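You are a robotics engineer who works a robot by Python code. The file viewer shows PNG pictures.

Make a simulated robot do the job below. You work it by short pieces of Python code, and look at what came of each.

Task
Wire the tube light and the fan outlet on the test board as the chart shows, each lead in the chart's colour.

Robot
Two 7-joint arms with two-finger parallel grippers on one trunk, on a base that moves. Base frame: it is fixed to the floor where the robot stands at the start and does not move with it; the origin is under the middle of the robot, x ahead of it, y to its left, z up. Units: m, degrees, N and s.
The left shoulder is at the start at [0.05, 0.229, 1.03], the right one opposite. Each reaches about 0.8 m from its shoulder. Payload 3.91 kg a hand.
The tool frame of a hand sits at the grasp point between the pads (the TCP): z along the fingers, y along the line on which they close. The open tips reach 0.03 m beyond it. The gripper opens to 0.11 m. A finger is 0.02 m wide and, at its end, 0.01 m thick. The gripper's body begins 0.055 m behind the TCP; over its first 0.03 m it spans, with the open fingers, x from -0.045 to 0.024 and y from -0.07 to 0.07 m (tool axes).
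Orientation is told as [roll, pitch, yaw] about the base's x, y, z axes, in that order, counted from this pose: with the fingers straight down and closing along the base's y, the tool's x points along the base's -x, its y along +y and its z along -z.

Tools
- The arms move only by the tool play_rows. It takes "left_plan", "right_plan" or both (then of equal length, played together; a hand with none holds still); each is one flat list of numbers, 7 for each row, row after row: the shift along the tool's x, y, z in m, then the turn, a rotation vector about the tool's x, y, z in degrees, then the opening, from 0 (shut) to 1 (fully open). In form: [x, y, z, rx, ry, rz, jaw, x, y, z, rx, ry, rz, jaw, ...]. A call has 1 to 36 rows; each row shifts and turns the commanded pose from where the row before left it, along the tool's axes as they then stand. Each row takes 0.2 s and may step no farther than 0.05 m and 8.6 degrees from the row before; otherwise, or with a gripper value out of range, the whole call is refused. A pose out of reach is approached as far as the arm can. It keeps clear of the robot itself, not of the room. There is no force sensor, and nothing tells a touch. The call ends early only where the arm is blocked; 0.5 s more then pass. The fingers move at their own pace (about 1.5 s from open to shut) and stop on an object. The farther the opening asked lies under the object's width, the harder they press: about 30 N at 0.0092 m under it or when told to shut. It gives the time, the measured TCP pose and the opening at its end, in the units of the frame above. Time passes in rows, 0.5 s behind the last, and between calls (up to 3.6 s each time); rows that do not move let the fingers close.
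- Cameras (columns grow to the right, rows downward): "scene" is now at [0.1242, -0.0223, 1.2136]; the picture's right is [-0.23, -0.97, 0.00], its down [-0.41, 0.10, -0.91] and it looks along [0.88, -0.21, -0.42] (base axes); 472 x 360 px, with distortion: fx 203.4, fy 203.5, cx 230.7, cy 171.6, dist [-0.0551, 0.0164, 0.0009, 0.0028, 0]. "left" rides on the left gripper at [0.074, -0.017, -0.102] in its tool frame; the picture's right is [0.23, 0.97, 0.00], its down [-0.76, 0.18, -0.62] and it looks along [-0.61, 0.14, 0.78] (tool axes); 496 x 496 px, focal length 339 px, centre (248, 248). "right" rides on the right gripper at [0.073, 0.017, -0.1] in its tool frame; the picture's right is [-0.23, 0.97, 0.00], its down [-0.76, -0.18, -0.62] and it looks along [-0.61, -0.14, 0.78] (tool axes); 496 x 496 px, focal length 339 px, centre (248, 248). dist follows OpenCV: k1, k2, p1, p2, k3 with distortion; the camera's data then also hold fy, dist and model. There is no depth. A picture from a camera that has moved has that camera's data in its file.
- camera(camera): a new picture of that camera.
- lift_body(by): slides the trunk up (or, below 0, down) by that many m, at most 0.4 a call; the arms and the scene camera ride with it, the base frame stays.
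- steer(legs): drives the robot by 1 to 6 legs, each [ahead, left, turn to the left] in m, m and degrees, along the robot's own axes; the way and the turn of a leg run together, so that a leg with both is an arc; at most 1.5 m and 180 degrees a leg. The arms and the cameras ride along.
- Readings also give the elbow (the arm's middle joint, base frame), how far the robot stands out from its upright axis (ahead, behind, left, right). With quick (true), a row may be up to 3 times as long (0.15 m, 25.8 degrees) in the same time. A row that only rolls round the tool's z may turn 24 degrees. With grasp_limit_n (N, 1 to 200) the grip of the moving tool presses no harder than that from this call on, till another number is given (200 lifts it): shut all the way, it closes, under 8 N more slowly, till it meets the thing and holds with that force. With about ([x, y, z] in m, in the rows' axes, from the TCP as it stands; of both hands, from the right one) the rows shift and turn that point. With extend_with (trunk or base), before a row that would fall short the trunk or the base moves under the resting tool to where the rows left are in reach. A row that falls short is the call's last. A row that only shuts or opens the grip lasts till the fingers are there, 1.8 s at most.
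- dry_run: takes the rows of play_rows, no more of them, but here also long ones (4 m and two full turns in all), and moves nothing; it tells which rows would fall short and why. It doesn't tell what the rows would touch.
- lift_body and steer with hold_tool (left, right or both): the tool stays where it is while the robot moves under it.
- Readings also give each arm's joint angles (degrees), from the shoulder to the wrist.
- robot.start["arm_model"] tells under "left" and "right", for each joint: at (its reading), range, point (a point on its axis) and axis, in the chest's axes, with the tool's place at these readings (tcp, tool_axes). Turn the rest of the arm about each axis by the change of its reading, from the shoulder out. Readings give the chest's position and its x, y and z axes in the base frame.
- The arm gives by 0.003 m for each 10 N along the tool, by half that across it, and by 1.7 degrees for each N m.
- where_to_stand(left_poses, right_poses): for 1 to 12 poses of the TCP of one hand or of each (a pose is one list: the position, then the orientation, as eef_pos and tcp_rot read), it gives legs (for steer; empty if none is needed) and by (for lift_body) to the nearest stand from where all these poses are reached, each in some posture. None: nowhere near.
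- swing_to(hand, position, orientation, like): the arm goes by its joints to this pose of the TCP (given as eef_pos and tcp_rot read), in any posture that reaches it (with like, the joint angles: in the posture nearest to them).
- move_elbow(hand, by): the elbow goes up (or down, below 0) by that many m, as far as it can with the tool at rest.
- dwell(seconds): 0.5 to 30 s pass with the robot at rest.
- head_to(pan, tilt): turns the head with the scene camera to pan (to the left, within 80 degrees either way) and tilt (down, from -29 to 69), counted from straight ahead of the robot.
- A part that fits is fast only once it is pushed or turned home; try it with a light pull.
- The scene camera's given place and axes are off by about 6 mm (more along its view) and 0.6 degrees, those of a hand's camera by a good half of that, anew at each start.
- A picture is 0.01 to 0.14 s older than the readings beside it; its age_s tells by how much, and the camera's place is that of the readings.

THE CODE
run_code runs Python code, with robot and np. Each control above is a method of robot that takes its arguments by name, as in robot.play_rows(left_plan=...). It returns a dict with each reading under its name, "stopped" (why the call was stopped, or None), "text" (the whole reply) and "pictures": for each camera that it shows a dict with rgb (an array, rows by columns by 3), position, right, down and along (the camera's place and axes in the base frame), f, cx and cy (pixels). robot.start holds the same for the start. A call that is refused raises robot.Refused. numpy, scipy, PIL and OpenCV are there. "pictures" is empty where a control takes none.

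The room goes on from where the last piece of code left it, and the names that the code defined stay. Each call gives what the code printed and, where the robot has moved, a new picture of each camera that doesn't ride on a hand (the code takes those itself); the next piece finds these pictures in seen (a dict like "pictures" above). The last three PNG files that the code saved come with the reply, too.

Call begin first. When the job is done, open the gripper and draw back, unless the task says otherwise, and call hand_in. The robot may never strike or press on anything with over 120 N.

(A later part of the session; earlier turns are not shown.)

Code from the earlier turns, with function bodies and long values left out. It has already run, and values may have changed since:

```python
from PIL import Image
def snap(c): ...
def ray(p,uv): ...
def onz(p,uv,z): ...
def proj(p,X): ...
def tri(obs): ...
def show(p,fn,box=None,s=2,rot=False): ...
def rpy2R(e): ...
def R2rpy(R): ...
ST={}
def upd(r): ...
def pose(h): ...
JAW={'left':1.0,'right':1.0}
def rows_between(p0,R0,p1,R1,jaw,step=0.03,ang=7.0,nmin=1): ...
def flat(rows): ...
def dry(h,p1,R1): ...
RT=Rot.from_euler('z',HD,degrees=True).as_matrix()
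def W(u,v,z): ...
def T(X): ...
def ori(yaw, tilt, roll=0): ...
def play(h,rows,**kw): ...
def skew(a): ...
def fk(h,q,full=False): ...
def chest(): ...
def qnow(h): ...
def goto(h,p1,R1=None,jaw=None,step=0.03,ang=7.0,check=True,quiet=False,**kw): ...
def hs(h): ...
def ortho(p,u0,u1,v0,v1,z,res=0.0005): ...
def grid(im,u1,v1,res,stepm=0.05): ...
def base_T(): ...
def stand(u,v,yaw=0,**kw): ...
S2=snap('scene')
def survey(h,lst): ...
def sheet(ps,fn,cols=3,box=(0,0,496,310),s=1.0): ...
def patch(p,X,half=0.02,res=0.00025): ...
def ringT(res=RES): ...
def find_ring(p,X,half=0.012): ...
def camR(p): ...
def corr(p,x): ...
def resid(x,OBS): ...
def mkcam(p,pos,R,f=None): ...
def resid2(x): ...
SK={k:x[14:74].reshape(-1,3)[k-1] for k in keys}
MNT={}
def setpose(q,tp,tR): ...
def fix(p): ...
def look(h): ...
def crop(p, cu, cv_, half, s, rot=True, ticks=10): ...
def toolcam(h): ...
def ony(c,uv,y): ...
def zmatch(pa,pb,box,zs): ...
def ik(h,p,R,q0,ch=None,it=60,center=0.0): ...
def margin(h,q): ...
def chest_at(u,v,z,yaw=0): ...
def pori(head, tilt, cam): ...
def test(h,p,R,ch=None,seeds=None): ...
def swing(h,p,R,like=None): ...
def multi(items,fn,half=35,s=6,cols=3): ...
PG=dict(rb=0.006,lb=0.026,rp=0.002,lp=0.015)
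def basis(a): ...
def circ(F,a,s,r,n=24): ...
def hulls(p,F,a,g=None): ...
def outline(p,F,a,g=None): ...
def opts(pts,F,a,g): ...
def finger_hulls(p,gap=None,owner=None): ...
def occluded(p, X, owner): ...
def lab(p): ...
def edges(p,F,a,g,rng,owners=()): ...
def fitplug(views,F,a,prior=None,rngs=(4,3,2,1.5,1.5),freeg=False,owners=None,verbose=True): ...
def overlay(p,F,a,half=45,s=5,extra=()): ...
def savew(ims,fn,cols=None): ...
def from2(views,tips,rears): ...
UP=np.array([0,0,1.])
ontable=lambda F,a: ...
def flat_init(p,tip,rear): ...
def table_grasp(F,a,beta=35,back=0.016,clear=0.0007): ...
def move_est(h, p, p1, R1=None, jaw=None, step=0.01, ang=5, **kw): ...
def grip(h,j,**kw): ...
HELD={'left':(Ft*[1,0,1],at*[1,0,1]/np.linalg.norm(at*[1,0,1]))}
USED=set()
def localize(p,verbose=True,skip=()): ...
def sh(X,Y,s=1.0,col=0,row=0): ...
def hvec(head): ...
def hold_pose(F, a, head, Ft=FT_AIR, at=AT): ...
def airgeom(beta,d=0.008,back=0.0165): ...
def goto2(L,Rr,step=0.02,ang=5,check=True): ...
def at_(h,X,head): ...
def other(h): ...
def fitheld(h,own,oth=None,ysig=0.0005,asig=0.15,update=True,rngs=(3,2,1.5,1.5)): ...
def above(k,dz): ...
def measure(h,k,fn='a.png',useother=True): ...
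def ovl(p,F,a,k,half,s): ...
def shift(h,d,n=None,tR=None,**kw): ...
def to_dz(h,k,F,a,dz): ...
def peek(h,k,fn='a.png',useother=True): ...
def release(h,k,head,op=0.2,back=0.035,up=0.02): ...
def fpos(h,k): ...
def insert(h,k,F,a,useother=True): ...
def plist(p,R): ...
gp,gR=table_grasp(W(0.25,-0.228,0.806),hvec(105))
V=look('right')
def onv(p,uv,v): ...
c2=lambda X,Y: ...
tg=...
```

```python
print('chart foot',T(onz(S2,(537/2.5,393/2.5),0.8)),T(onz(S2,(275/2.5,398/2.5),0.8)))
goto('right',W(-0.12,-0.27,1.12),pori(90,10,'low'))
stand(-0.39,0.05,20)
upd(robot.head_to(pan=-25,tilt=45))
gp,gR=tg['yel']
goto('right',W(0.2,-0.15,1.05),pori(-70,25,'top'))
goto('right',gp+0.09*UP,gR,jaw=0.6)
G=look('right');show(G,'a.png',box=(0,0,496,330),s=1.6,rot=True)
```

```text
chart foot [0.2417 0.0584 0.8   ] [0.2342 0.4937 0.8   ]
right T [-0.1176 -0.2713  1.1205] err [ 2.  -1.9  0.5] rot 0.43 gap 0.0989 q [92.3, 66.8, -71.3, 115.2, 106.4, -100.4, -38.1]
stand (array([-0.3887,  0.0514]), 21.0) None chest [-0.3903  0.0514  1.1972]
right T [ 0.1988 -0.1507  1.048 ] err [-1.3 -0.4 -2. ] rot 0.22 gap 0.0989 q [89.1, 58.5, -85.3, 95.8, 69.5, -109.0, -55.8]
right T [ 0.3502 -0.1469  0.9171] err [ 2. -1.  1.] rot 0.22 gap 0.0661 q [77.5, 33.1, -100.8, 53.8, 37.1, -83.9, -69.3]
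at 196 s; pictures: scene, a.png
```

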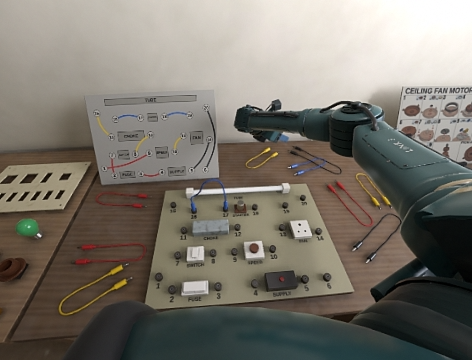

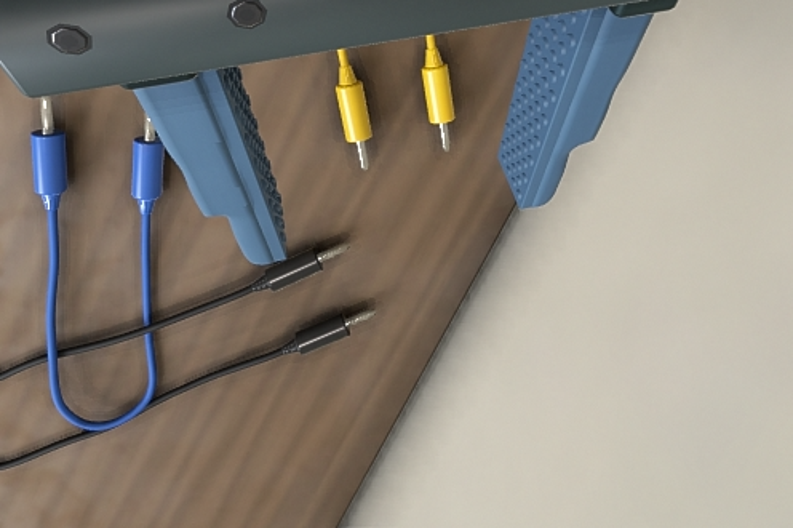

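```python
def sp(X,Y,s=1.6): return (495.5-X/s,329.5-Y/s)
def pregrasp(h,G,tip,rear,beta=35,op=0.26):
    F,a=flat_init(G,tip,rear);F,a=fitplug([G],F,a,ontable);print('plug',T(F),'head %.1f'%np.degrees(np.arctan2(*(a@RT)[1::-1])))
    gp,gR=table_grasp(F,a,beta);goto(h,gp+0.03*UP,gR,jaw=op,step=0.015);upd(robot.dwell(seconds=0.8))
    G=look(h);F,a=fitplug([G],F,a,ontable,owners=[[G]]);print('plug',T(F),'head %.1f'%np.degrees(np.arctan2(*(a@RT)[1::-1])))
    im=np.array(Image.fromarray(G['rgb']).crop((0,0,496,330)).rotate(180));o=overlay(G,F,a,55,3)
    Image.fromarray(np.hstack([im,o])).save('b.png');return G,F,a
def pick(h,G,F,a,beta=35,op=0.22,clear=0.0003):
    gp,gR=table_grasp(F,a,beta,clear=clear);JAW[h]=op
    move_est(h,G,gp,gR,step=0.008)
    G2=look(h);F2,a2=fitplug([G2],F,a,ontable,owners=[[G2]]);Ft,at=G2['tR'].T@(F2-G2['tp']),G2['tR'].T@a2
    print('corner z %.4f'%(G2['tp']+G2['tR']@[-0.01,0,0.03])[2],'in tool',np.round(Ft*1e3,1),at)
    grip(h,0.0);goto(h,pose(h)[0]+0.03*UP,step=0.01);G4=look(h)
    at=at*[1,0,1];HELD[h]=(Ft*[1,0,1],at/np.linalg.norm(at))
    savew([overlay(p,p['tp']+p['tR']@HELD[h][0],p['tR']@HELD[h][1],half=55,s=3) for p in (G2,G4)],'b.png')
savew([crop(G,435,85,(60,55),6,ticks=0)[0]],'a.png')
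G,F,a=pregrasp('right',G,sp(364,169),sp(348,84))
```

```text
edges [50] med px 0.16 
plug [ 0.367  -0.1735  0.806 ] head -52.5
right T [ 0.349  -0.1446  0.8559] err [ 3.4  0.5 -0.2] rot 0.26 gap 0.0291 q [71.8, 28.7, -103.5, 46.1, 36.4, -76.4, -66.3]
edges [51] med px 0.23 
plug [ 0.3673 -0.1744  0.8059] head -52.3
at 198 s; pictures: scene, a.png, b.png
```

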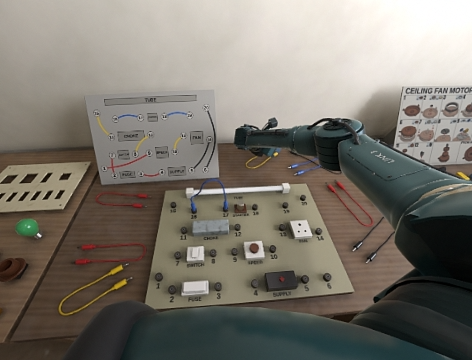

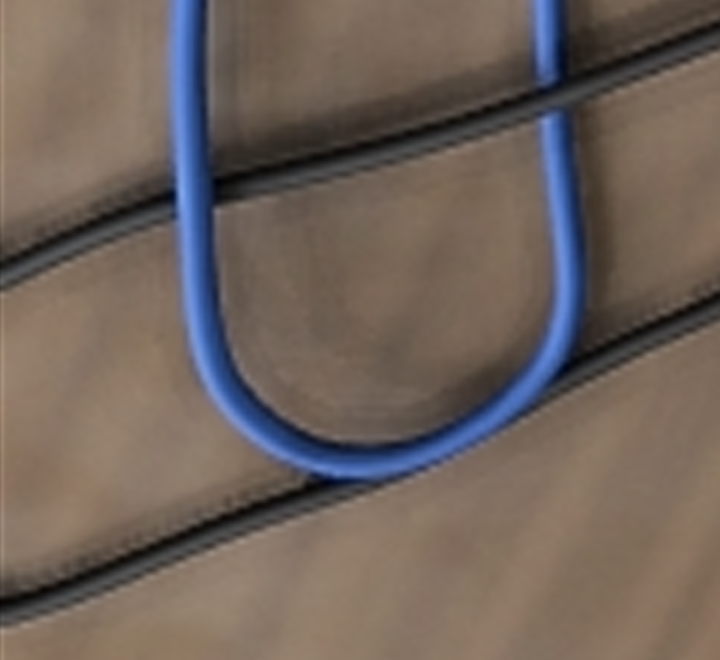

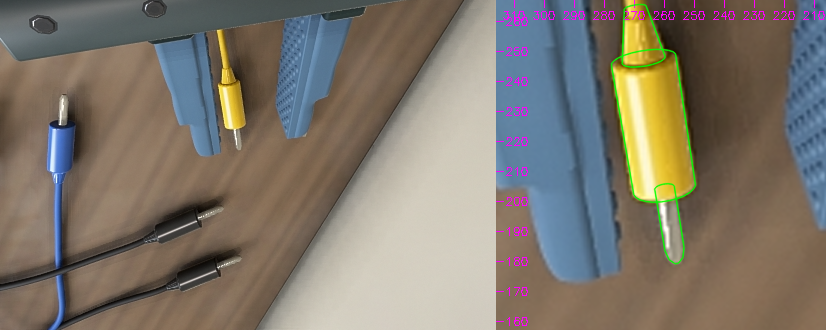

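```python
pick('right',G,F,a)
```

```text
edges [49] med px 0.17 
corner z 0.7991 in tool [ 3.9 -0.9 38.4] [0.5734 0.0018 0.8193]
right gap 0.0105
right T [ 0.3445 -0.148   0.8557] err [-2.   0.4  1.2] rot 0.30 gap 0.0105 q [71.3, 30.1, -102.7, 48.2, 35.2, -76.6, -66.0]
at 201 s; pictures: scene, b.png
```

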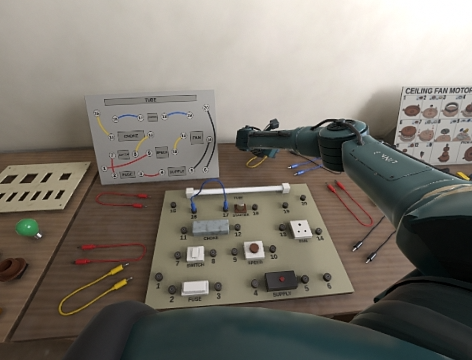

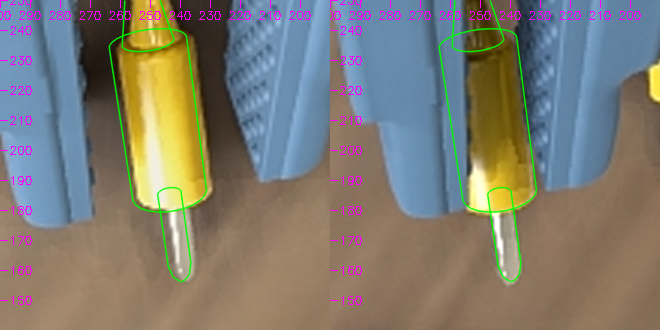

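```python
goto('right',W(0.33,-0.14,1.0),pori(-58,45,'top'),step=0.015,ang=4)
goto('right',W(0.25,-0.14,1.18),pori(-75,15,'top'),step=0.015,ang=4)
goto('right',W(0.08,-0.14,1.26),pori(85,30,'low'),step=0.015,ang=4)
S=snap('scene');show(S,'a.png',s=1.5)
stand(-0.50,0.10,0)
upd(robot.head_to(pan=0,tilt=40))
goto('right',*at_('right',W(-0.08,0.13,1.20),60),step=0.015,ang=4)
goto('left',W(-0.14,0.26,1.05),pori(-60,35,'low'),jaw=0.7)
upd(robot.dwell(seconds=3))
D1=localize(look('left'));show(D1,'b.png',box=(0,0,496,330),s=1.6,rot=True)
```

```text
right T [ 0.3269 -0.1392  0.9995] err [-2.8  1.6 -0.5] rot 0.18 gap 0.0104 q [86.7, 39.9, -95.6, 65.7, 47.4, -94.5, -73.8]
right T [ 0.2499 -0.1404  1.1795] err [-0.2 -0.3 -0.5] rot 0.45 gap 0.0104 q [114.6, 47.2, -99.5, 68.1, 87.6, -110.4, -67.8]
right T [ 0.0794 -0.1406  1.2609] err [-0.8 -0.4  0.9] rot 0.32 gap 0.0104 q [124.7, 79.1, -84.2, 102.1, 124.4, -101.1, -27.6]
stand (array([-0.5048,  0.1046]), 0.09999999999999964) None chest [-0.5013  0.102   1.1935]
right T [-0.0889  0.1147  1.2357] err [0.7 0.8 2. ] rot 0.37 gap 0.0104 q [121.8, 30.6, -89.0, 107.2, 109.8, -64.6, 20.6]
left T [-0.1369  0.2609  1.0505] err [3.2 0.1 0.5] rot 0.30 gap 0.0768 q [93.9, 71.4, -92.4, 137.1, 87.7, -55.2, 7.2]
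localize [3, 7, 8, 11] d [ 0.3 -0.2  0.8 -0.6 -0.6  0. ] px 0.03
at 225 s; pictures: scene, a.png, b.png
```

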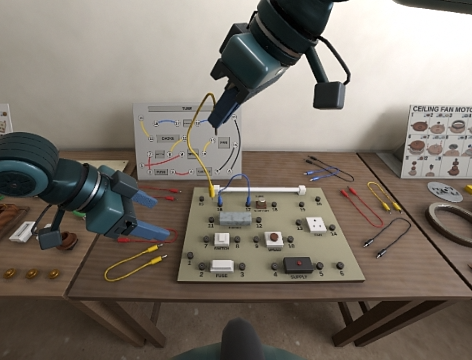

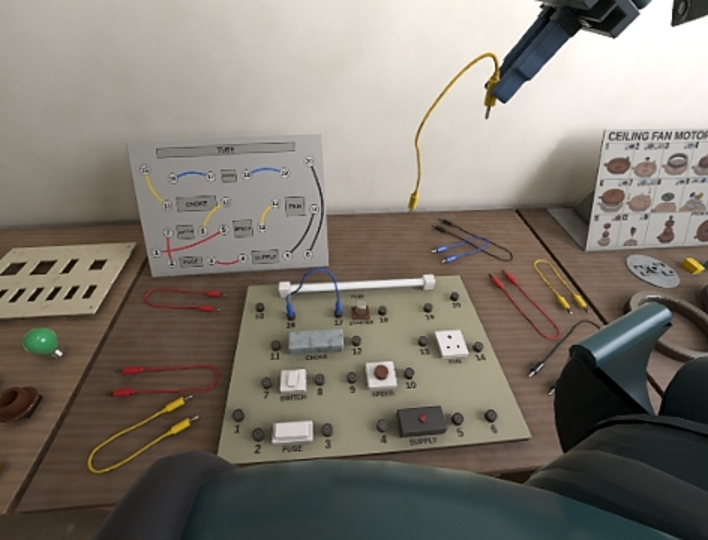

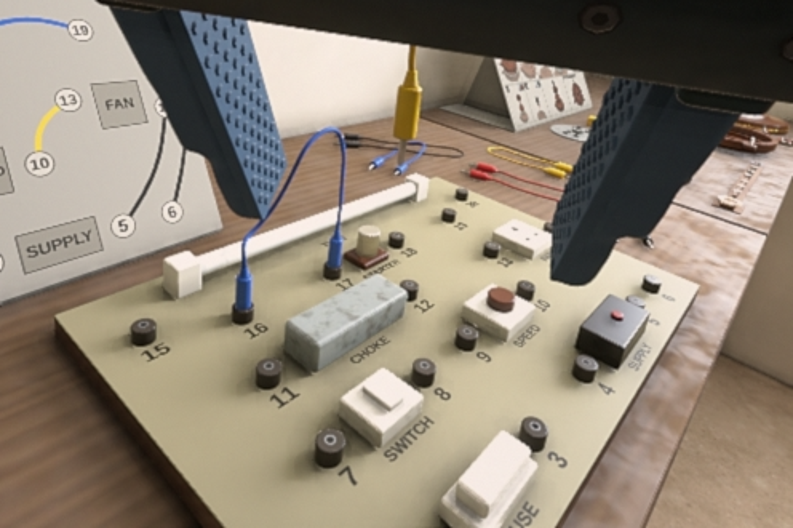

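```python
def air_init(p,tip,rear):
    o,d1=ray(p,tip);_,d2=ray(p,rear);s=(PG['lp']+PG['lb'])/(d2[2]/np.linalg.norm(d2[:2])-d1[2]/np.linalg.norm(d1[:2]))
    t=o+d1/np.linalg.norm(d1[:2])*s;r=o+d2/np.linalg.norm(d2[:2])*s;a=(t-r)/np.linalg.norm(t-r);return t-PG['lp']*a,a
def air_approach(h,D1,tip,rear,head,beta=36,side=1,lat=0.05):
    F,a=air_init(D1,tip,rear);F,a=fitplug([D1],F,a,prior=lambda F,a:(a+UP)/0.2,owners=[[D1]]);print('first',T(F),a@RT)
    gp,gR=hold_pose(F,-UP,head,*airgeom(beta));lv=np.cross(UP,hvec(head));vs=[D1]
    for off in (-0.075*hvec(head)+side*lat*lv,-0.075*hvec(head)-side*lat*lv,-0.04*hvec(head)):
        goto(h,gp+off+0.005*UP,gR,jaw=1.0 if abs(off@lv)>0.01 else 0.4,step=0.02,quiet=True);upd(robot.dwell(seconds=1.0))
        D=localize(look(h),verbose=False);vs.append(D)
        F,a=fitplug(vs,F,a,owners=[[v] for v in vs],rngs=(6,5,3,2,1.5))
        gp,_=hold_pose(F,-UP,head,*airgeom(beta))
    print('plug',T(F),a@RT)
    savew([overlay(p,F,a,40,3.5) for p in vs],'a.png');return vs,F,a
vs,F,a=air_approach('left',D1,sp(400,167),sp(410,84),-55,lat=0.035)
```

```text
edges [50] med px 0.16 
first [-0.0449  0.1449  1.0093] [ 0.0023 -0.0137 -0.9999]
edges [47, 51] med px 0.22 
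edges [49, 51, 49] med px 0.23 
edges [48, 51, 48, 48] med px 0.26 
plug [-0.0485  0.1498  1.011 ] [-0.0024  0.0021 -1.    ]
at 232 s; pictures: scene, a.png
```

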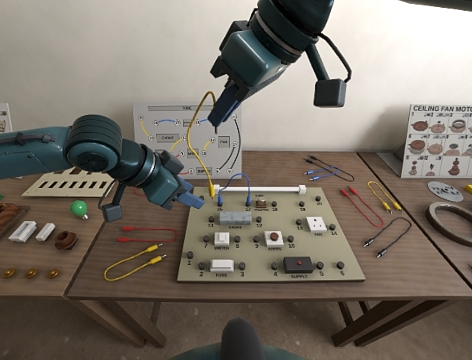

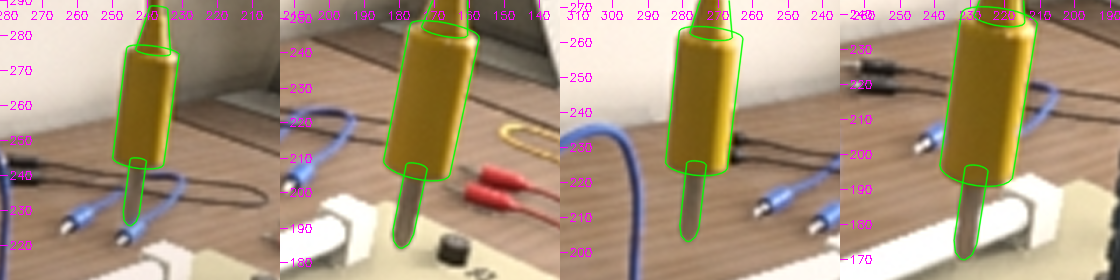

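```python
def air_in(h,D,F,head,beta=36,d=0.008):
    gp,gR=hold_pose(F,-UP,head,*airgeom(beta,d));JAW[h]=0.35
    move_est(h,D,gp,gR,step=0.006,ang=1.5);upd(robot.dwell(seconds=1.2))
    D=localize(look(h),verbose=False)
    F2,a2=fitplug([D],F+0.002*hvec(head),-UP,prior=lambda F_,a:np.concatenate([[(F_[2]-F[2])/0.0004],(a+UP)/0.03]),owners=[[D]],rngs=(6,4,3,2,1.5))
    Ft,at=D['tR'].T@(F2-D['tp']),D['tR'].T@a2;nt=np.array([at[2],0,-at[0]])
    print('moved mm',np.round((F2-F)@RT*1e3,1),'in tool',np.round(Ft*1e3,1),'d %.1f'%((Ft-[-0.01,0,0.03])@nt*1e3),'low corner behind face %.1f'%((Ft-[0.01,0,0.03])@at*1e3))
    savew([overlay(D,F2,a2,50,3)],'a.png');at=at*[1,0,1]
    return D,(Ft*[1,0,1],at/np.linalg.norm(at))
D,hd=air_in('left',vs[-1],F,-55)
```

```text
edges [50] med px 0.32 
moved mm [ 2.8 -4.2 -0.9] in tool [ 1.1  0.5 42.8] d 1.1 low corner behind face 4.8
at 235 s; pictures: scene, a.png
```

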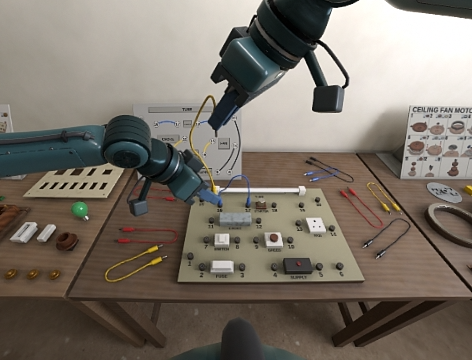

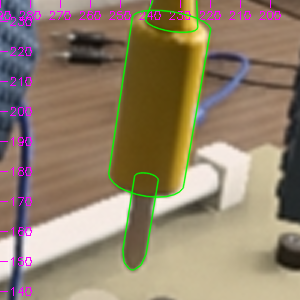

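```python
D,hd=air_in('left',D,F,-55,beta=39.5)
```

```text
edges [51] med px 0.27 
moved mm [ 1.8  0.2 -0.9] in tool [ 6.5  1.8 39.6] d 6.4 low corner behind face 5.1
at 237 s; pictures: scene, a.png
```

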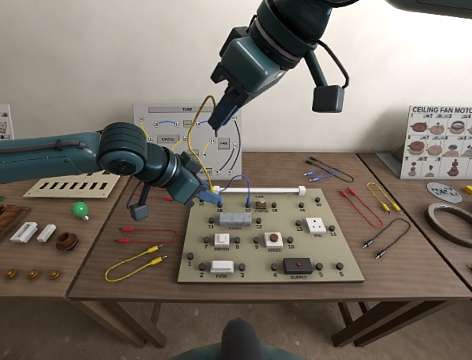

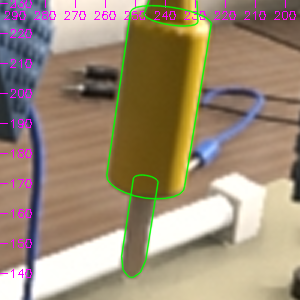

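```python
grip('left',0.0);HELD['left']=hd
def vis(h,p,R,k,gap=0.0102):
    c=setpose({'name':h,'cx':248.,'cy':248.,'gap':gap},p,R)
    X=np.array([SK[k]+[dx,dy,dz] for dz in(0,0.02,0.035) for dx,dy in((0.012,0),(-0.012,0),(0,0.012),(0,-0.012))])
    uv=proj(c,X);loc=(X-p)@R;o=MNT[h][0];d=loc-o;t=(-0.052-o[2])/d[:,2];xb=o[0]+t*d[:,0]
    ok=(~occluded(c,X,c))&(xb>0.027)&(uv[:,0]>10)&(uv[:,0]<486)&(uv[:,1]>10)
    return ok.mean().round(2),np.round(uv[0])
for u,v,hdg in [(-0.01,0.12,5),(-0.01,0.12,15),(0.0,0.13,10),(-0.03,0.2,35),(-0.01,0.14,0)]:
    print((u,v,hdg),vis('right',*at_('right',W(u,v,0.90),hdg),15));test('right',*at_('right',W(u,v,0.90),hdg),seeds=[ST['right_joint angles']])
test('left',*at_('left',above(15,0),-85),seeds=[ST['left_joint angles']])
test('right',*at_('right',above(11,0),25),seeds=[ST['right_joint angles']])
```

```text
left gap 0.0105
(-0.01, 0.12, 5) (np.float64(1.0), array([349., 170.]))
    [ 77.  15. -97. 104.  40. -82.  90.] margin 33 elbow [-0.15 -0.19  1.13]
(-0.01, 0.12, 15) (np.float64(1.0), array([320., 182.]))
    [ 73.  19. -93. 106.  38. -77.  78.] margin 38 elbow [-0.16 -0.21  1.12]
(0.0, 0.13, 10) (np.float64(1.0), array([326., 172.]))
    [ 75.  15. -94. 102.  39. -79.  83.] margin 36 elbow [-0.16 -0.19  1.12]
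(-0.03, 0.2, 35) (np.float64(0.92), array([180., 200.]))
    [ 71.  12. -90. 101.  41. -70.  59.] margin 35 elbow [-0.16 -0.17  1.1 ]
(-0.01, 0.14, 0) (np.float64(1.0), array([341., 168.]))
    [ 79.   9. -99.  99.  42. -84.  96.] margin 31 elbow [-0.15 -0.16  1.14]
    [ 62.  21. -60.  44.  97. -71. -76.] margin 42 elbow [-0.19  0.43  1.07]
    [ 63.  12. -87.  89.  34. -66.  59.] margin 35 elbow [-0.18 -0.17  1.06]
at 238 s; pictures: scene
```

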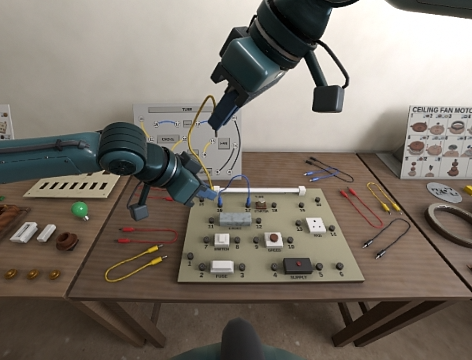

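```python
goto2(at_('left',W(0.06,0.24,1.03),-80),at_('right',W(-0.04,0.12,1.13),35))
goto2(at_('left',W(0.11,0.225,0.95),-85),at_('right',W(-0.01,0.12,0.97),15))
goto2(at_('left',above(15,0.012),-85),at_('right',W(-0.005,0.125,0.905),15),step=0.012)
own,oth,F,a=measure('left',15)
fitheld('right',oth,None,update=False)
sheet([own,oth],'b.png',cols=2,s=1.2)
```

```text
left [0.056  0.2595 1.0627] err [-0.6 -0.7 -1.8] 0.0104 [85.7, 45.1, -80.9, 81.2, 115.4, -67.3, -48.9]
right [-0.0572  0.1099  1.1601] err [-1.5  1.1 -3.6] 0.0104 [122.3, 26.6, -101.6, 113.0, 88.9, -60.0, 55.9]
left [0.1089 0.2443 0.9857] err [ 0.3 -1.3  1.2] 0.0104 [79.7, 31.4, -82.2, 57.1, 118.5, -69.1, -68.3]
right [-0.0273  0.1134  1.0047] err [ 0.4 -1.9  1. ] 0.0104 [108.3, 14.8, -115.2, 109.8, 62.2, -61.2, 91.8]
left [0.1118 0.2304 0.8938] err [-0.4  1.7  0.9] 0.0105 [71.7, 25.2, -83.3, 47.7, 118.1, -63.3, -76.1]
right [-0.0231  0.1193  0.9383] err [-0.2 -0.8 -0.4] 0.0104 [101.0, 11.4, -120.2, 105.4, 53.0, -57.6, 97.0]
localize [15] d [-0.1 -0.3  0.5 -0.1  0.  -0. ] px 0.01
localize [11, 12, 15, 18] d [-0.2  1.1  0.4 -0.1  0.3 -0.3] px 0.04
edges [34, 38] med px 0.19 
left held [ 5.9  0.1 40.1] beta 36.5 side 0.3 tip [15.4  0.2 52.9] was [16.9  0.  51.8]
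tip - socket (mm, T) [-1.57  0.24 13.33] axis tilt [ 0.6 -3.5]
edges [33] med px 0.13 
right held [ 2.5 -0.2 42.3] beta 39.4 side 0.4 tip [12.6 -0.1 54.6] was [13.1  0.  51.5]
at 245 s; pictures: scene, a.png, b.png
```

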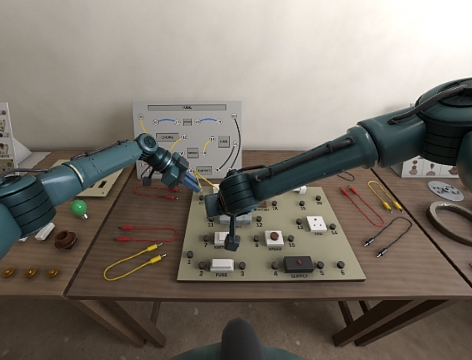

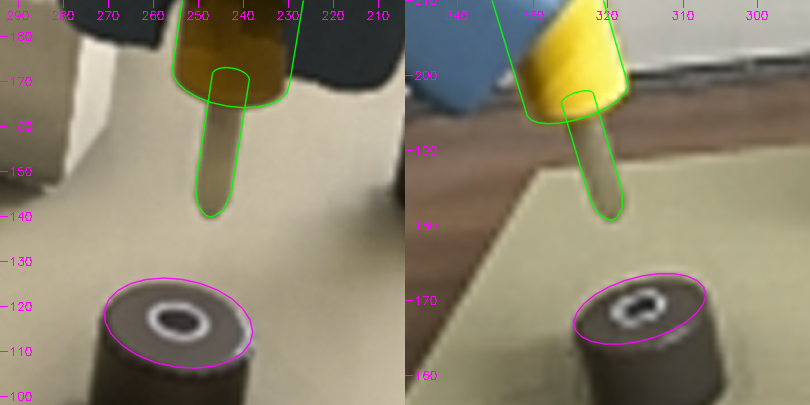

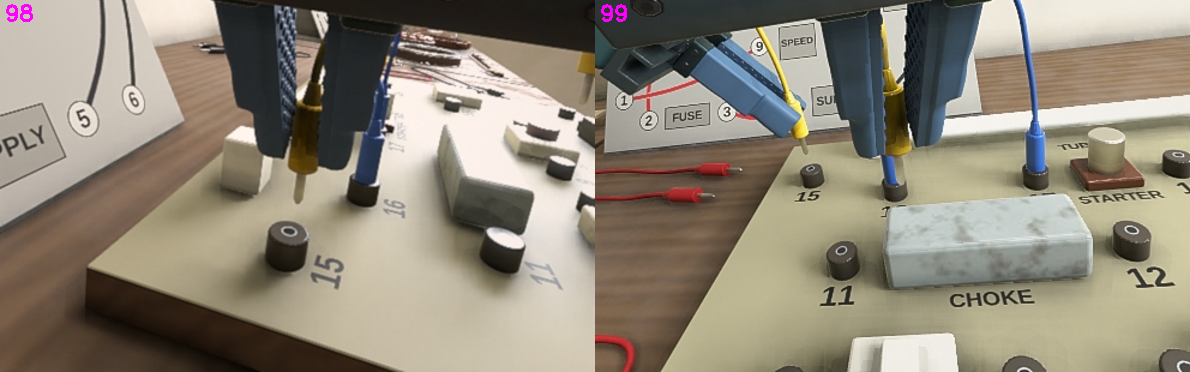

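```python
def plumb(h,k,own,head,dz=0.006,useother=True):
    gp,gR=at_(h,above(k,dz),head);move_est(h,own,gp,gR,step=0.004,ang=2)
    return measure(h,k,'a.png',useother)
def insert(h,k,F,a,useother=True):
    dz=0.0025
    for it in range(5):
        e=SK[k]+dz*UP-(F+PG['lp']*a)
        if it and np.linalg.norm(e[:2])<0.0006: break
        shift(h,e*[0.8,0.8,1])
        upd(robot.dwell(seconds=0.5))
        own=localize(look(h),verbose=False);oth=localize(look(other(h)),verbose=False) if useother else None
        with contextlib.redirect_stdout(io.StringIO()): F,a=fitheld(h,own,oth)
        print('tip-socket',np.round((F+PG['lp']*a-SK[k])@RT*1e3,1),'tilt',np.round(np.degrees(a@RT)[:2],1))
    savew([ovl(own,F,a,k,45,3.5)]+([ovl(oth,F,a,k,27,35/6)] if useother else []),'a.png')
    e=SK[k]+dz*UP-(F+PG['lp']*a)
    if np.linalg.norm(e[:2])>0.001: print('NOT ALIGNED');return False
    cmd=(F-SK[k])[2]
    shift(h,[e[0]*0.5,e[1]*0.5,0.0115-cmd],n=5);cmd=0.0115
    own,d=fpos(h,k);print('entered: F',np.round(d@RT*1e3,1))
    if d[2]>cmd+0.0022 or np.linalg.norm(d[:2])>0.0015:
        print('DID NOT ENTER');peek(h,k,'b.png',useother);return False
    log=[]
    for st in (0.006,0.005,0.003,0.002,0.0015,0.0015,0.001):
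        shift(h,[0,0,-st],n=max(2,int(st/0.002)));cmd-=st
        last=d[2];own,d=fpos(h,k);log.append('%.1f>%.1f'%(cmd*1e3,d[2]*1e3))
        if d[2]<0.0007 and (last-d[2])<0.0009: break
    print('cmd>reached',log)
    seat=d[2]
    shift(h,[0,0,seat-cmd+0.0015],n=4);own,d=fpos(h,k);print('light pull: F',np.round(d@RT*1e3,1))
    shift(h,[0,0,-0.0025],n=1)
    peek(h,k,'b.png',useother)
    return bool(abs(d[2])<0.0012)
import io,contextlib
own,oth,F,a=plumb('left',15,own,-85)
ok=insert('left',15,F,a);print(ok)
```

```text
localize [15] d [ 0.  -0.3  0.4 -0.1  0.   0. ] px 0.01
localize [11, 12, 15, 18] d [-0.2  0.9  0.4  0.1 -0.  -0.5] px 0.03
edges [34, 36] med px 0.16 
left held [ 6.   0.1 39.8] beta 36.1 side 0.4 tip [15.4  0.2 52.7] was [15.4  0.2 52.9]
tip - socket (mm, T) [-0.19  0.47  6.05] axis tilt [ 0.2 -0.4]
tip-socket [-0.2  0.5  2.4] tilt [ 0.1 -0.8]
entered: F [ 0.   0.4 11. ]
cmd>reached ['5.5>5.7', '0.5>4.5', '-2.5>3.3', '-4.5>-0.1', '-6.0>-0.1']
light pull: F [ 0.6 -0.1 -0.2]
localize: no rings
localize [11, 12, 18] d [-0.   1.  -0.   0.8  0.3  0. ] px 0.05
F - socket (mm,T) [ 0.53 -0.06 -0.16]
True
at 254 s; pictures: scene, a.png, b.png
```

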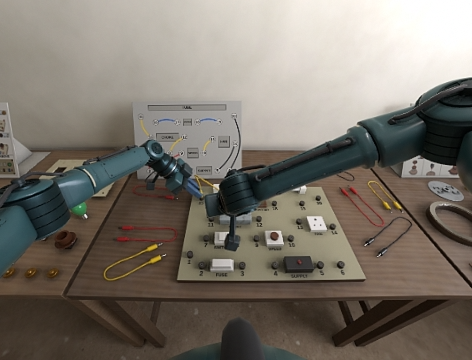

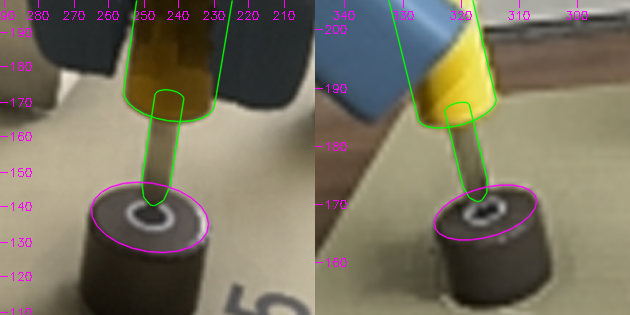

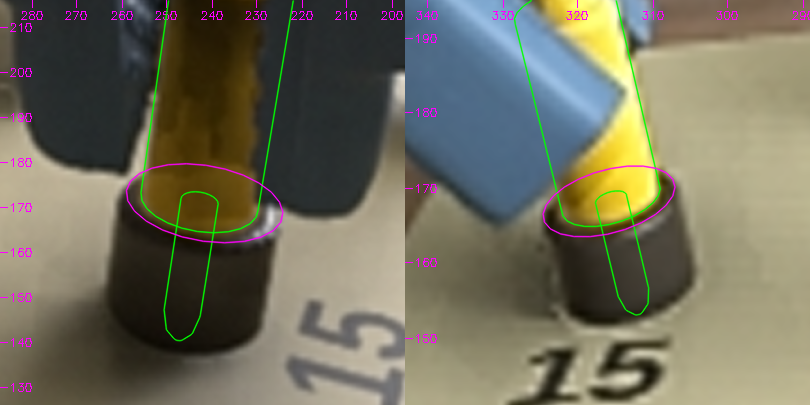

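```python
release('left',15,-85)
goto('left',W(0.09,0.30,0.92),pori(-85,35,'low'),step=0.02,quiet=True)
goto('left',W(0.04,0.27,0.91),pori(-85,33,'low'),jaw=0.8,step=0.02)
goto('right',*at_('right',above(11,0.04),20),step=0.012,quiet=True)
goto('right',*at_('right',above(11,0.012),20),step=0.012)
own,oth,F,a=measure('right',11)
own,oth,F,a=plumb('right',11,own,20)
sheet([own,oth],'b.png',cols=2,s=1.1)
```

```text
left gap 0.0215
left T [0.0404 0.2712 0.9083] err [ 0.7  1.1 -1.7] rot 0.52 gap 0.0877 q [74.9, 42.5, -89.0, 77.0, 110.2, -59.5, -60.3]
right T [0.0073 0.1603 0.893 ] err [-0.3 -0.   0.9] rot 0.10 gap 0.0104 q [94.6, 3.8, -121.7, 90.6, 52.8, -50.4, 89.6]
localize [11] d [ 0.3  0.7  0.3  0.2 -0.1  0.1] px 0.02
localize: no rings
edges [31, 31] med px 0.34 
right held [ 4.8  0.6 37.2] beta 35.7 side -0.4 tip [14.2  0.4 50.2] was [13.1  0.  51.5]
tip - socket (mm, T) [-0.91  1.17 13.54] axis tilt [-0.5 -0.7]
localize [7, 11] d [ 0.4 -0.1  0.1  0.1  0.3 -0.5] px 0.05
localize: no rings
edges [27, 36] med px 0.27 
right held [ 5.4  0.4 38.8] beta 35.9 side -0.1 tip [14.8  0.4 51.8] was [14.2  0.4 50.2]
tip - socket (mm, T) [-1.17 -0.8   5.34] axis tilt [-0.3  0.5]
at 262 s; pictures: scene, a.png, b.png
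```

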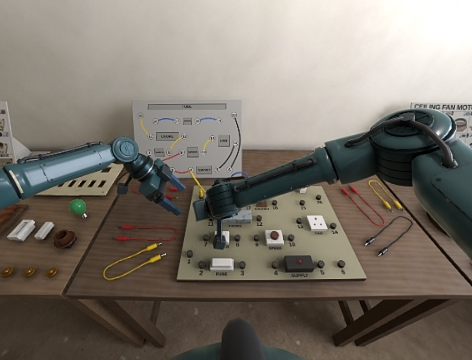

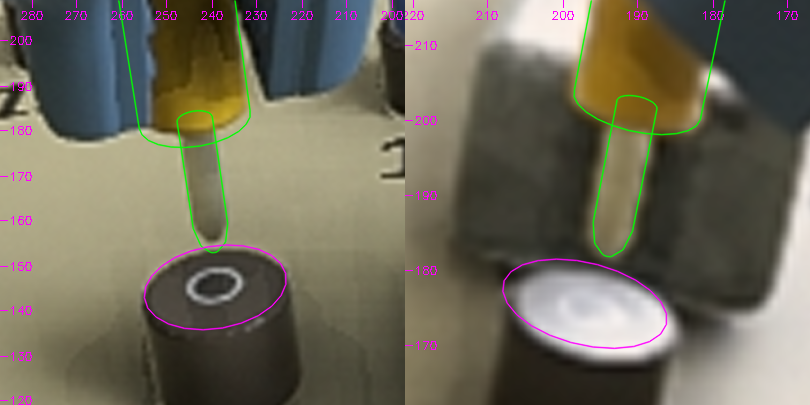

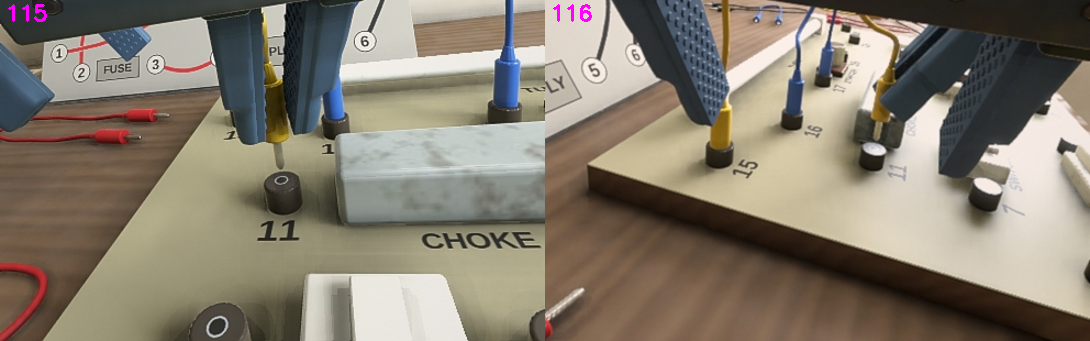

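```python
goto('left',W(0.025,0.27,0.95),pori(-78,28,'low'),step=0.02)
def measure(h,k,fn='a.png',useother=True,rngs=(5,4,3,2,1.5)):
    upd(robot.dwell(seconds=0.5))
    own=localize(look(h));oth=localize(look(other(h))) if useother else None
    F,a=fitheld(h,own,oth,rngs=rngs)
    tip=F+PG['lp']*a;print('tip - socket (mm, T)',np.round((tip-SK[k])@RT*1e3,2),'axis tilt',np.round(np.degrees(a@RT)[:2],1))
    ims=[ovl(own,F,a,k,45,3.5)]
    if oth is not None: ims.append(ovl(oth,F,a,k,27,35/6))
    savew(ims,fn);return own,oth,F,a
own,oth,F,a=measure('right',11)
```

```text
left T [0.0259 0.2679 0.95  ] err [ 0.3 -2.2  0. ] rot 0.44 gap 0.0877 q [82.0, 46.4, -91.1, 88.8, 102.2, -60.6, -41.0]
localize [7, 11] d [ 0.4  0.   0.1  0.1  0.2 -0.4] px 0.03
localize [1, 11] d [-0.5  0.1  0.5 -0.2  0.3 -0.3] px 0.02
edges [33, 28] med px 0.30 
right held [ 4.2  0.4 38.5] beta 35.0 side -0.5 tip [13.4  0.2 51.6] was [14.8  0.4 51.8]
tip - socket (mm, T) [-0.03 -0.58  6.31] axis tilt [0.7 0.5]
at 264 s; pictures: scene, a.png
```

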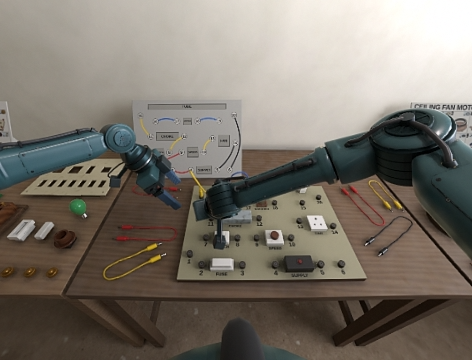

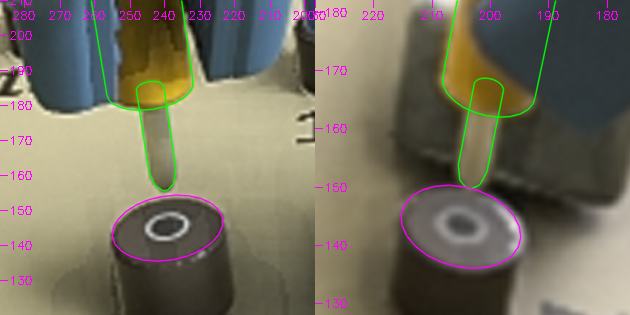

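```python
ok=insert('right',11,F,a);print(ok)
```

```text
tip-socket [1.1 0.  1. ] tilt [0.9 0.5]
tip-socket [ 0.  -0.1  2.1] tilt [0.6 0.5]
entered: F [ 0.1 -0.2 13.8]
DID NOT ENTER
localize [7] d [ 0.6  0.8  0.7  0.2  0.  -0.2] px 0.02
localize [1] d [-0.6 -0.   0.4 -0.   0.5 -0.1] px 0.02
F - socket (mm,T) [ 0.07 -0.2  13.85]
False
at 267 s; pictures: scene, a.png, b.png
```

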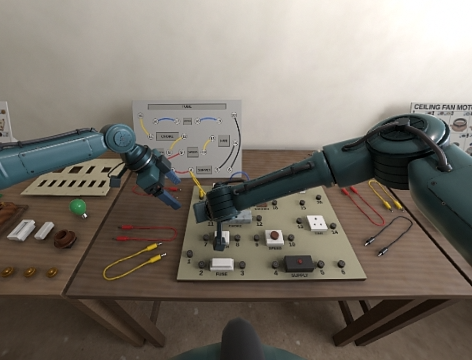

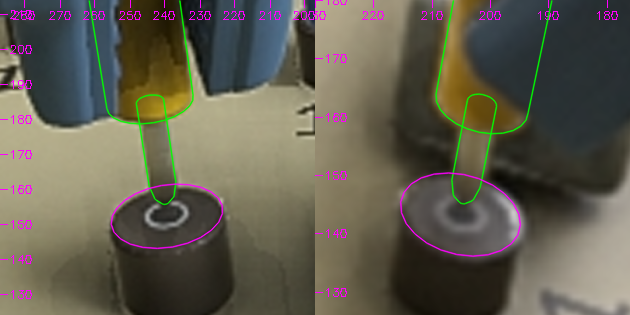

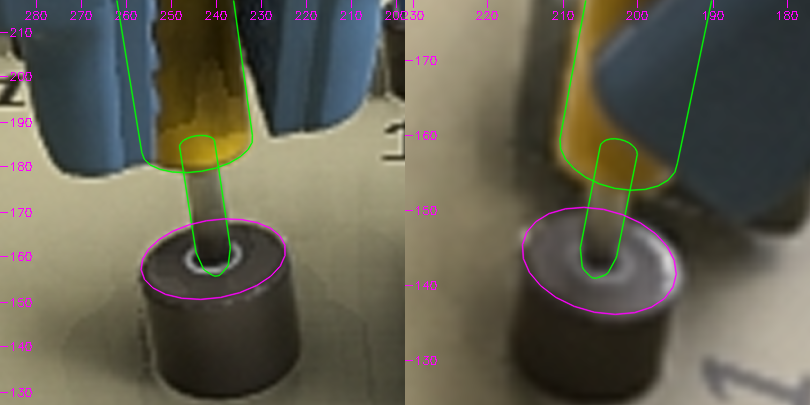

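```python
def push(h,k,cmd,useother=True):
    own,d=fpos(h,k);log=[]
    for st in (0.003,0.004,0.004,0.003,0.002,0.0015,0.0015,0.0015,0.0015):
        shift(h,[0,0,-st],n=max(2,int(st/0.002)));cmd-=st
        last=d[2];own,d=fpos(h,k);log.append('%.1f>%.1f'%(cmd*1e3,d[2]*1e3))
        if d[2]<0.001 and (last-d[2])<0.0009: break
        if (d[2]>0.0125 and d[2]-cmd>0.004) or d[2]-cmd>0.0105 or np.linalg.norm(d[:2])>0.0025:
            print('STUCK',log,d);shift(h,[0,0,d[2]-cmd-0.001],n=3);peek(h,k,'b.png',useother);return False
    print('cmd>reached',log)
    seat=d[2]
    shift(h,[0,0,seat-cmd+0.0015],n=4);own,d=fpos(h,k);print('light pull: F',np.round(d@RT*1e3,1))
    shift(h,[0,0,-0.0025],n=1)
    peek(h,k,'b.png',useother)
    return bool(abs(d[2])<0.0012)
def insert(h,k,F,a,useother=True):
    dz=0.003
    for it in range(5):
        e=SK[k]+dz*UP-(F+PG['lp']*a)
        if it and np.linalg.norm(e[:2])<0.0006: break
        shift(h,e*[0.8,0.8,1])
        upd(robot.dwell(seconds=0.5))
        own=localize(look(h),verbose=False);oth=localize(look(other(h)),verbose=False) if useother else None
        with contextlib.redirect_stdout(io.StringIO()): F,a=fitheld(h,own,oth)
        print('tip-socket',np.round((F+PG['lp']*a-SK[k])@RT*1e3,1),'tilt',np.round(np.degrees(a@RT)[:2],1))
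    savew([ovl(own,F,a,k,45,3.5)]+([ovl(oth,F,a,k,27,35/6)] if useother else []),'a.png')
    e=SK[k]+dz*UP-(F+PG['lp']*a)
    if np.linalg.norm(e[:2])>0.001: print('NOT ALIGNED');return False
    cmd=(F-SK[k])[2]
    shift(h,[e[0]*0.5,e[1]*0.5,0.0115-cmd],n=5);cmd=0.0115
    own,d=fpos(h,k);print('entered: F',np.round(d@RT*1e3,1))
    if d[2]>0.0145 or np.linalg.norm(d[:2])>0.0015:
        print('DID NOT ENTER');peek(h,k,'b.png',useother);return False
    return push(h,k,cmd,useother)
ok=push('right',11,0.0125);print(ok)
```

```text
cmd>reached ['9.5>11.0', '5.5>6.5', '1.5>5.7', '-1.5>4.0', '-3.5>0.5', '-5.0>0.2']
light pull: F [-0.4 -0.2  0.1]
localize [7] d [ 0.1  0.5  0.2  0.1  0.  -0.1] px 0.01
localize [1] d [-0.4 -0.2  0.5 -0.2  0.5  0.1] px 0.02
F - socket (mm,T) [-0.36 -0.13  0.24]
True
at 272 s; pictures: scene, b.png
```

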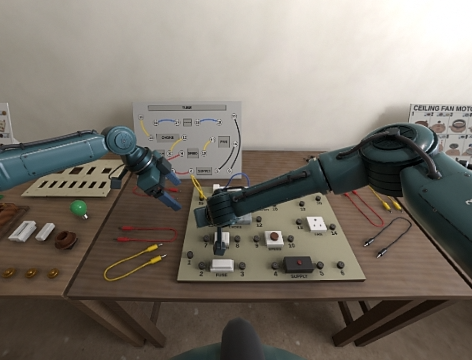

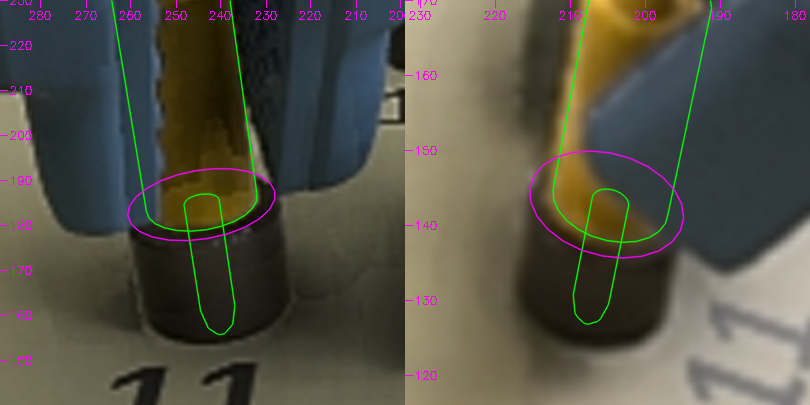

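```python
def release(h,k,head,op=0.16,back=0.04,up=0.02):
    grip(h,op);USED.add(k)
    shift(h,0.01*UP-0.004*hvec(head),n=2)
    shift(h,-back*hvec(head)+up*UP,n=4)
release('right',11,20)
goto('right',W(-0.08,0.08,1.0),pori(30,30,'low'),jaw=0.6,step=0.02,quiet=True)
goto('left',W(0.0,0.33,1.08),pori(-85,25,'low'),step=0.02,quiet=True)
goto('right',W(-0.08,-0.13,1.12),pori(90,10,'low'),quiet=True)
S=snap('scene');show(S,'a.png',box=(130,130,350,290),s=3.5)
stand(-0.39,-0.17,22)
upd(robot.head_to(pan=-25,tilt=45))
gp,gR=tg['blue']
test('right',gp,gR,seeds=[[50,38,-39,38,108,-87,79]])
test('right',gp+0.1*UP,gR,seeds=[[50,38,-39,38,108,-87,79]])
print(T(pose('right')[0]),ST['right_joint angles'])
```

```text
right gap 0.0173
stand (array([-0.3832, -0.1687]), 23.1) None chest [-0.3812 -0.1718  1.1982]
    [ 52.  31. -33.  21. 100. -88.  68.] margin 19 elbow [ 0.02 -0.41  1.04]
    [ 50.  44. -38.  49. 111. -87.  88.] margin 28 elbow [ 0.01 -0.48  1.06]
[ 0.0972 -0.2208  1.1186] [125.4, 56.3, -114.2, 108.6, 116.5, -82.3, -41.9]
at 287 s; pictures: scene, a.png
```

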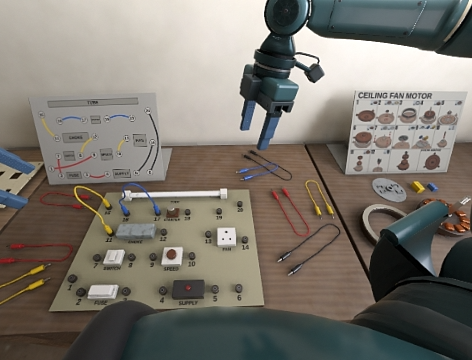

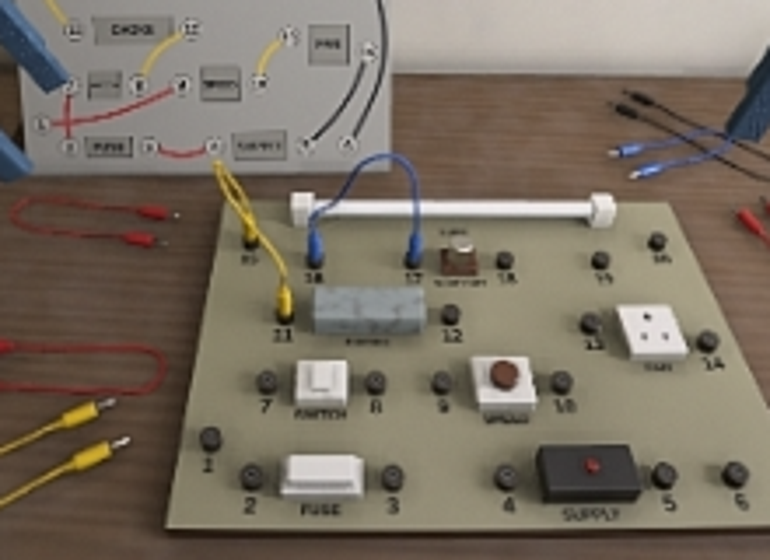

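```python
goto('left',pose('left')[0]+0.06*UP,quiet=True)
upd(robot.lift_body(by=-0.04))
goto('right',W(0.15,-0.27,1.05),ori(0,5),quiet=True)
goto('right',W(0.19,-0.27,1.0),pori(105,20,'top'),quiet=True)
goto('right',gp+0.08*UP,gR,jaw=0.6)
G=look('right');show(G,'a.png',box=(0,0,496,330),s=1.6,rot=True)
```

```text
right T [ 0.2572 -0.26    0.9056] err [-1.3  2.  -0.5] rot 0.54 gap 0.0659 q [76.5, 51.7, -98.2, 50.6, 154.1, -74.0, 76.8]
at 297 s; pictures: scene, a.png
```

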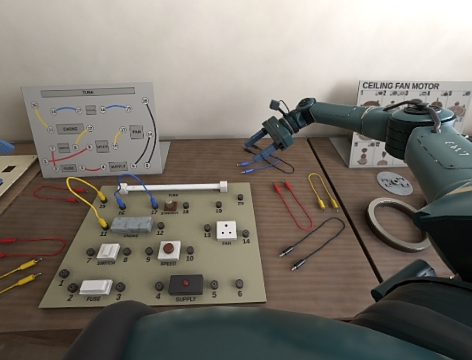

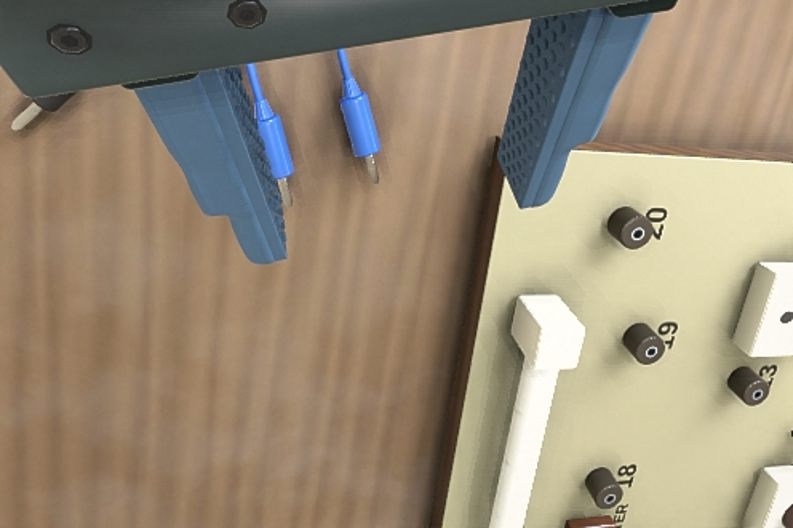

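```python
G=localize(G)
print(T(ST['right_elbow']));upd(robot.move_elbow(hand='right',by=-0.05));print(T(ST['right_elbow']),ST['right_joint angles'])
G,F,a=pregrasp('right',G,sp(377,183),sp(353,95))
```

```text
localize [13, 18, 19, 20] d [ 0.4 -0.1  0.2  1.2  1.   0.9] px 0.08
[ 0.0304 -0.4976  1.1103]
[ 0.0162 -0.499   1.0679] [61.5, 50.6, -65.3, 51.2, 131.2, -79.9, 85.5]
edges [51] med px 0.16 
plug [ 0.2481 -0.2251  0.806 ] head 111.2
right T [ 0.2614 -0.2586  0.8575] err [ 0.4 -1.2  1.4] rot 0.49 gap 0.0286 q [62.0, 39.8, -66.3, 31.4, 128.4, -88.3, 72.7]
edges [51] med px 0.22 
plug [ 0.2476 -0.2257  0.806 ] head 111.0
at 301 s; pictures: scene, b.png
```

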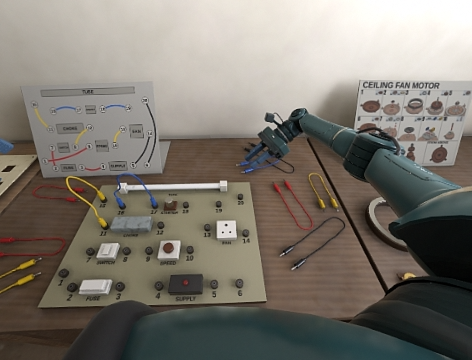

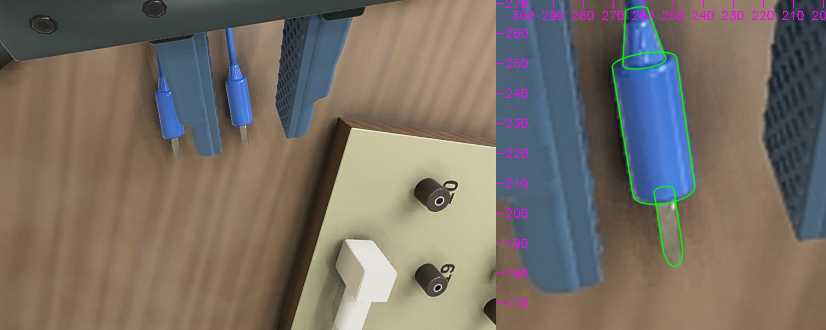

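```python
pick('right',G,F,a,clear=0.0008)
goto('right',W(0.26,-0.31,0.95),pori(105,35,'top'),step=0.01,ang=3)
goto('right',W(0.24,-0.35,1.02),pori(105,15,'top'),step=0.01,ang=3)
S=snap('scene');show(S,'a.png',box=(200,70,360,220),s=5)
```

```text
edges [49] med px 0.21 
corner z 0.7996 in tool [ 3.7 -0.4 38.6] [0.5709 0.0017 0.821 ]
right gap 0.0105
right T [ 0.2606 -0.2566  0.8552] err [0.7 1.6 0.4] rot 0.12 gap 0.0104 q [60.8, 38.9, -63.4, 30.3, 126.3, -88.7, 71.4]
right T [ 0.2599 -0.3112  0.9492] err [-0.4 -1.2 -0.8] rot 0.10 gap 0.0104 q [70.4, 58.4, -68.7, 63.0, 113.6, -83.3, 98.5]
right T [ 0.2395 -0.3504  1.0194] err [-0.6 -0.3 -0.6] rot 0.32 gap 0.0104 q [82.8, 63.7, -71.0, 77.1, 98.0, -96.0, 112.6]
at 309 s; pictures: scene, b.png, a.png
```

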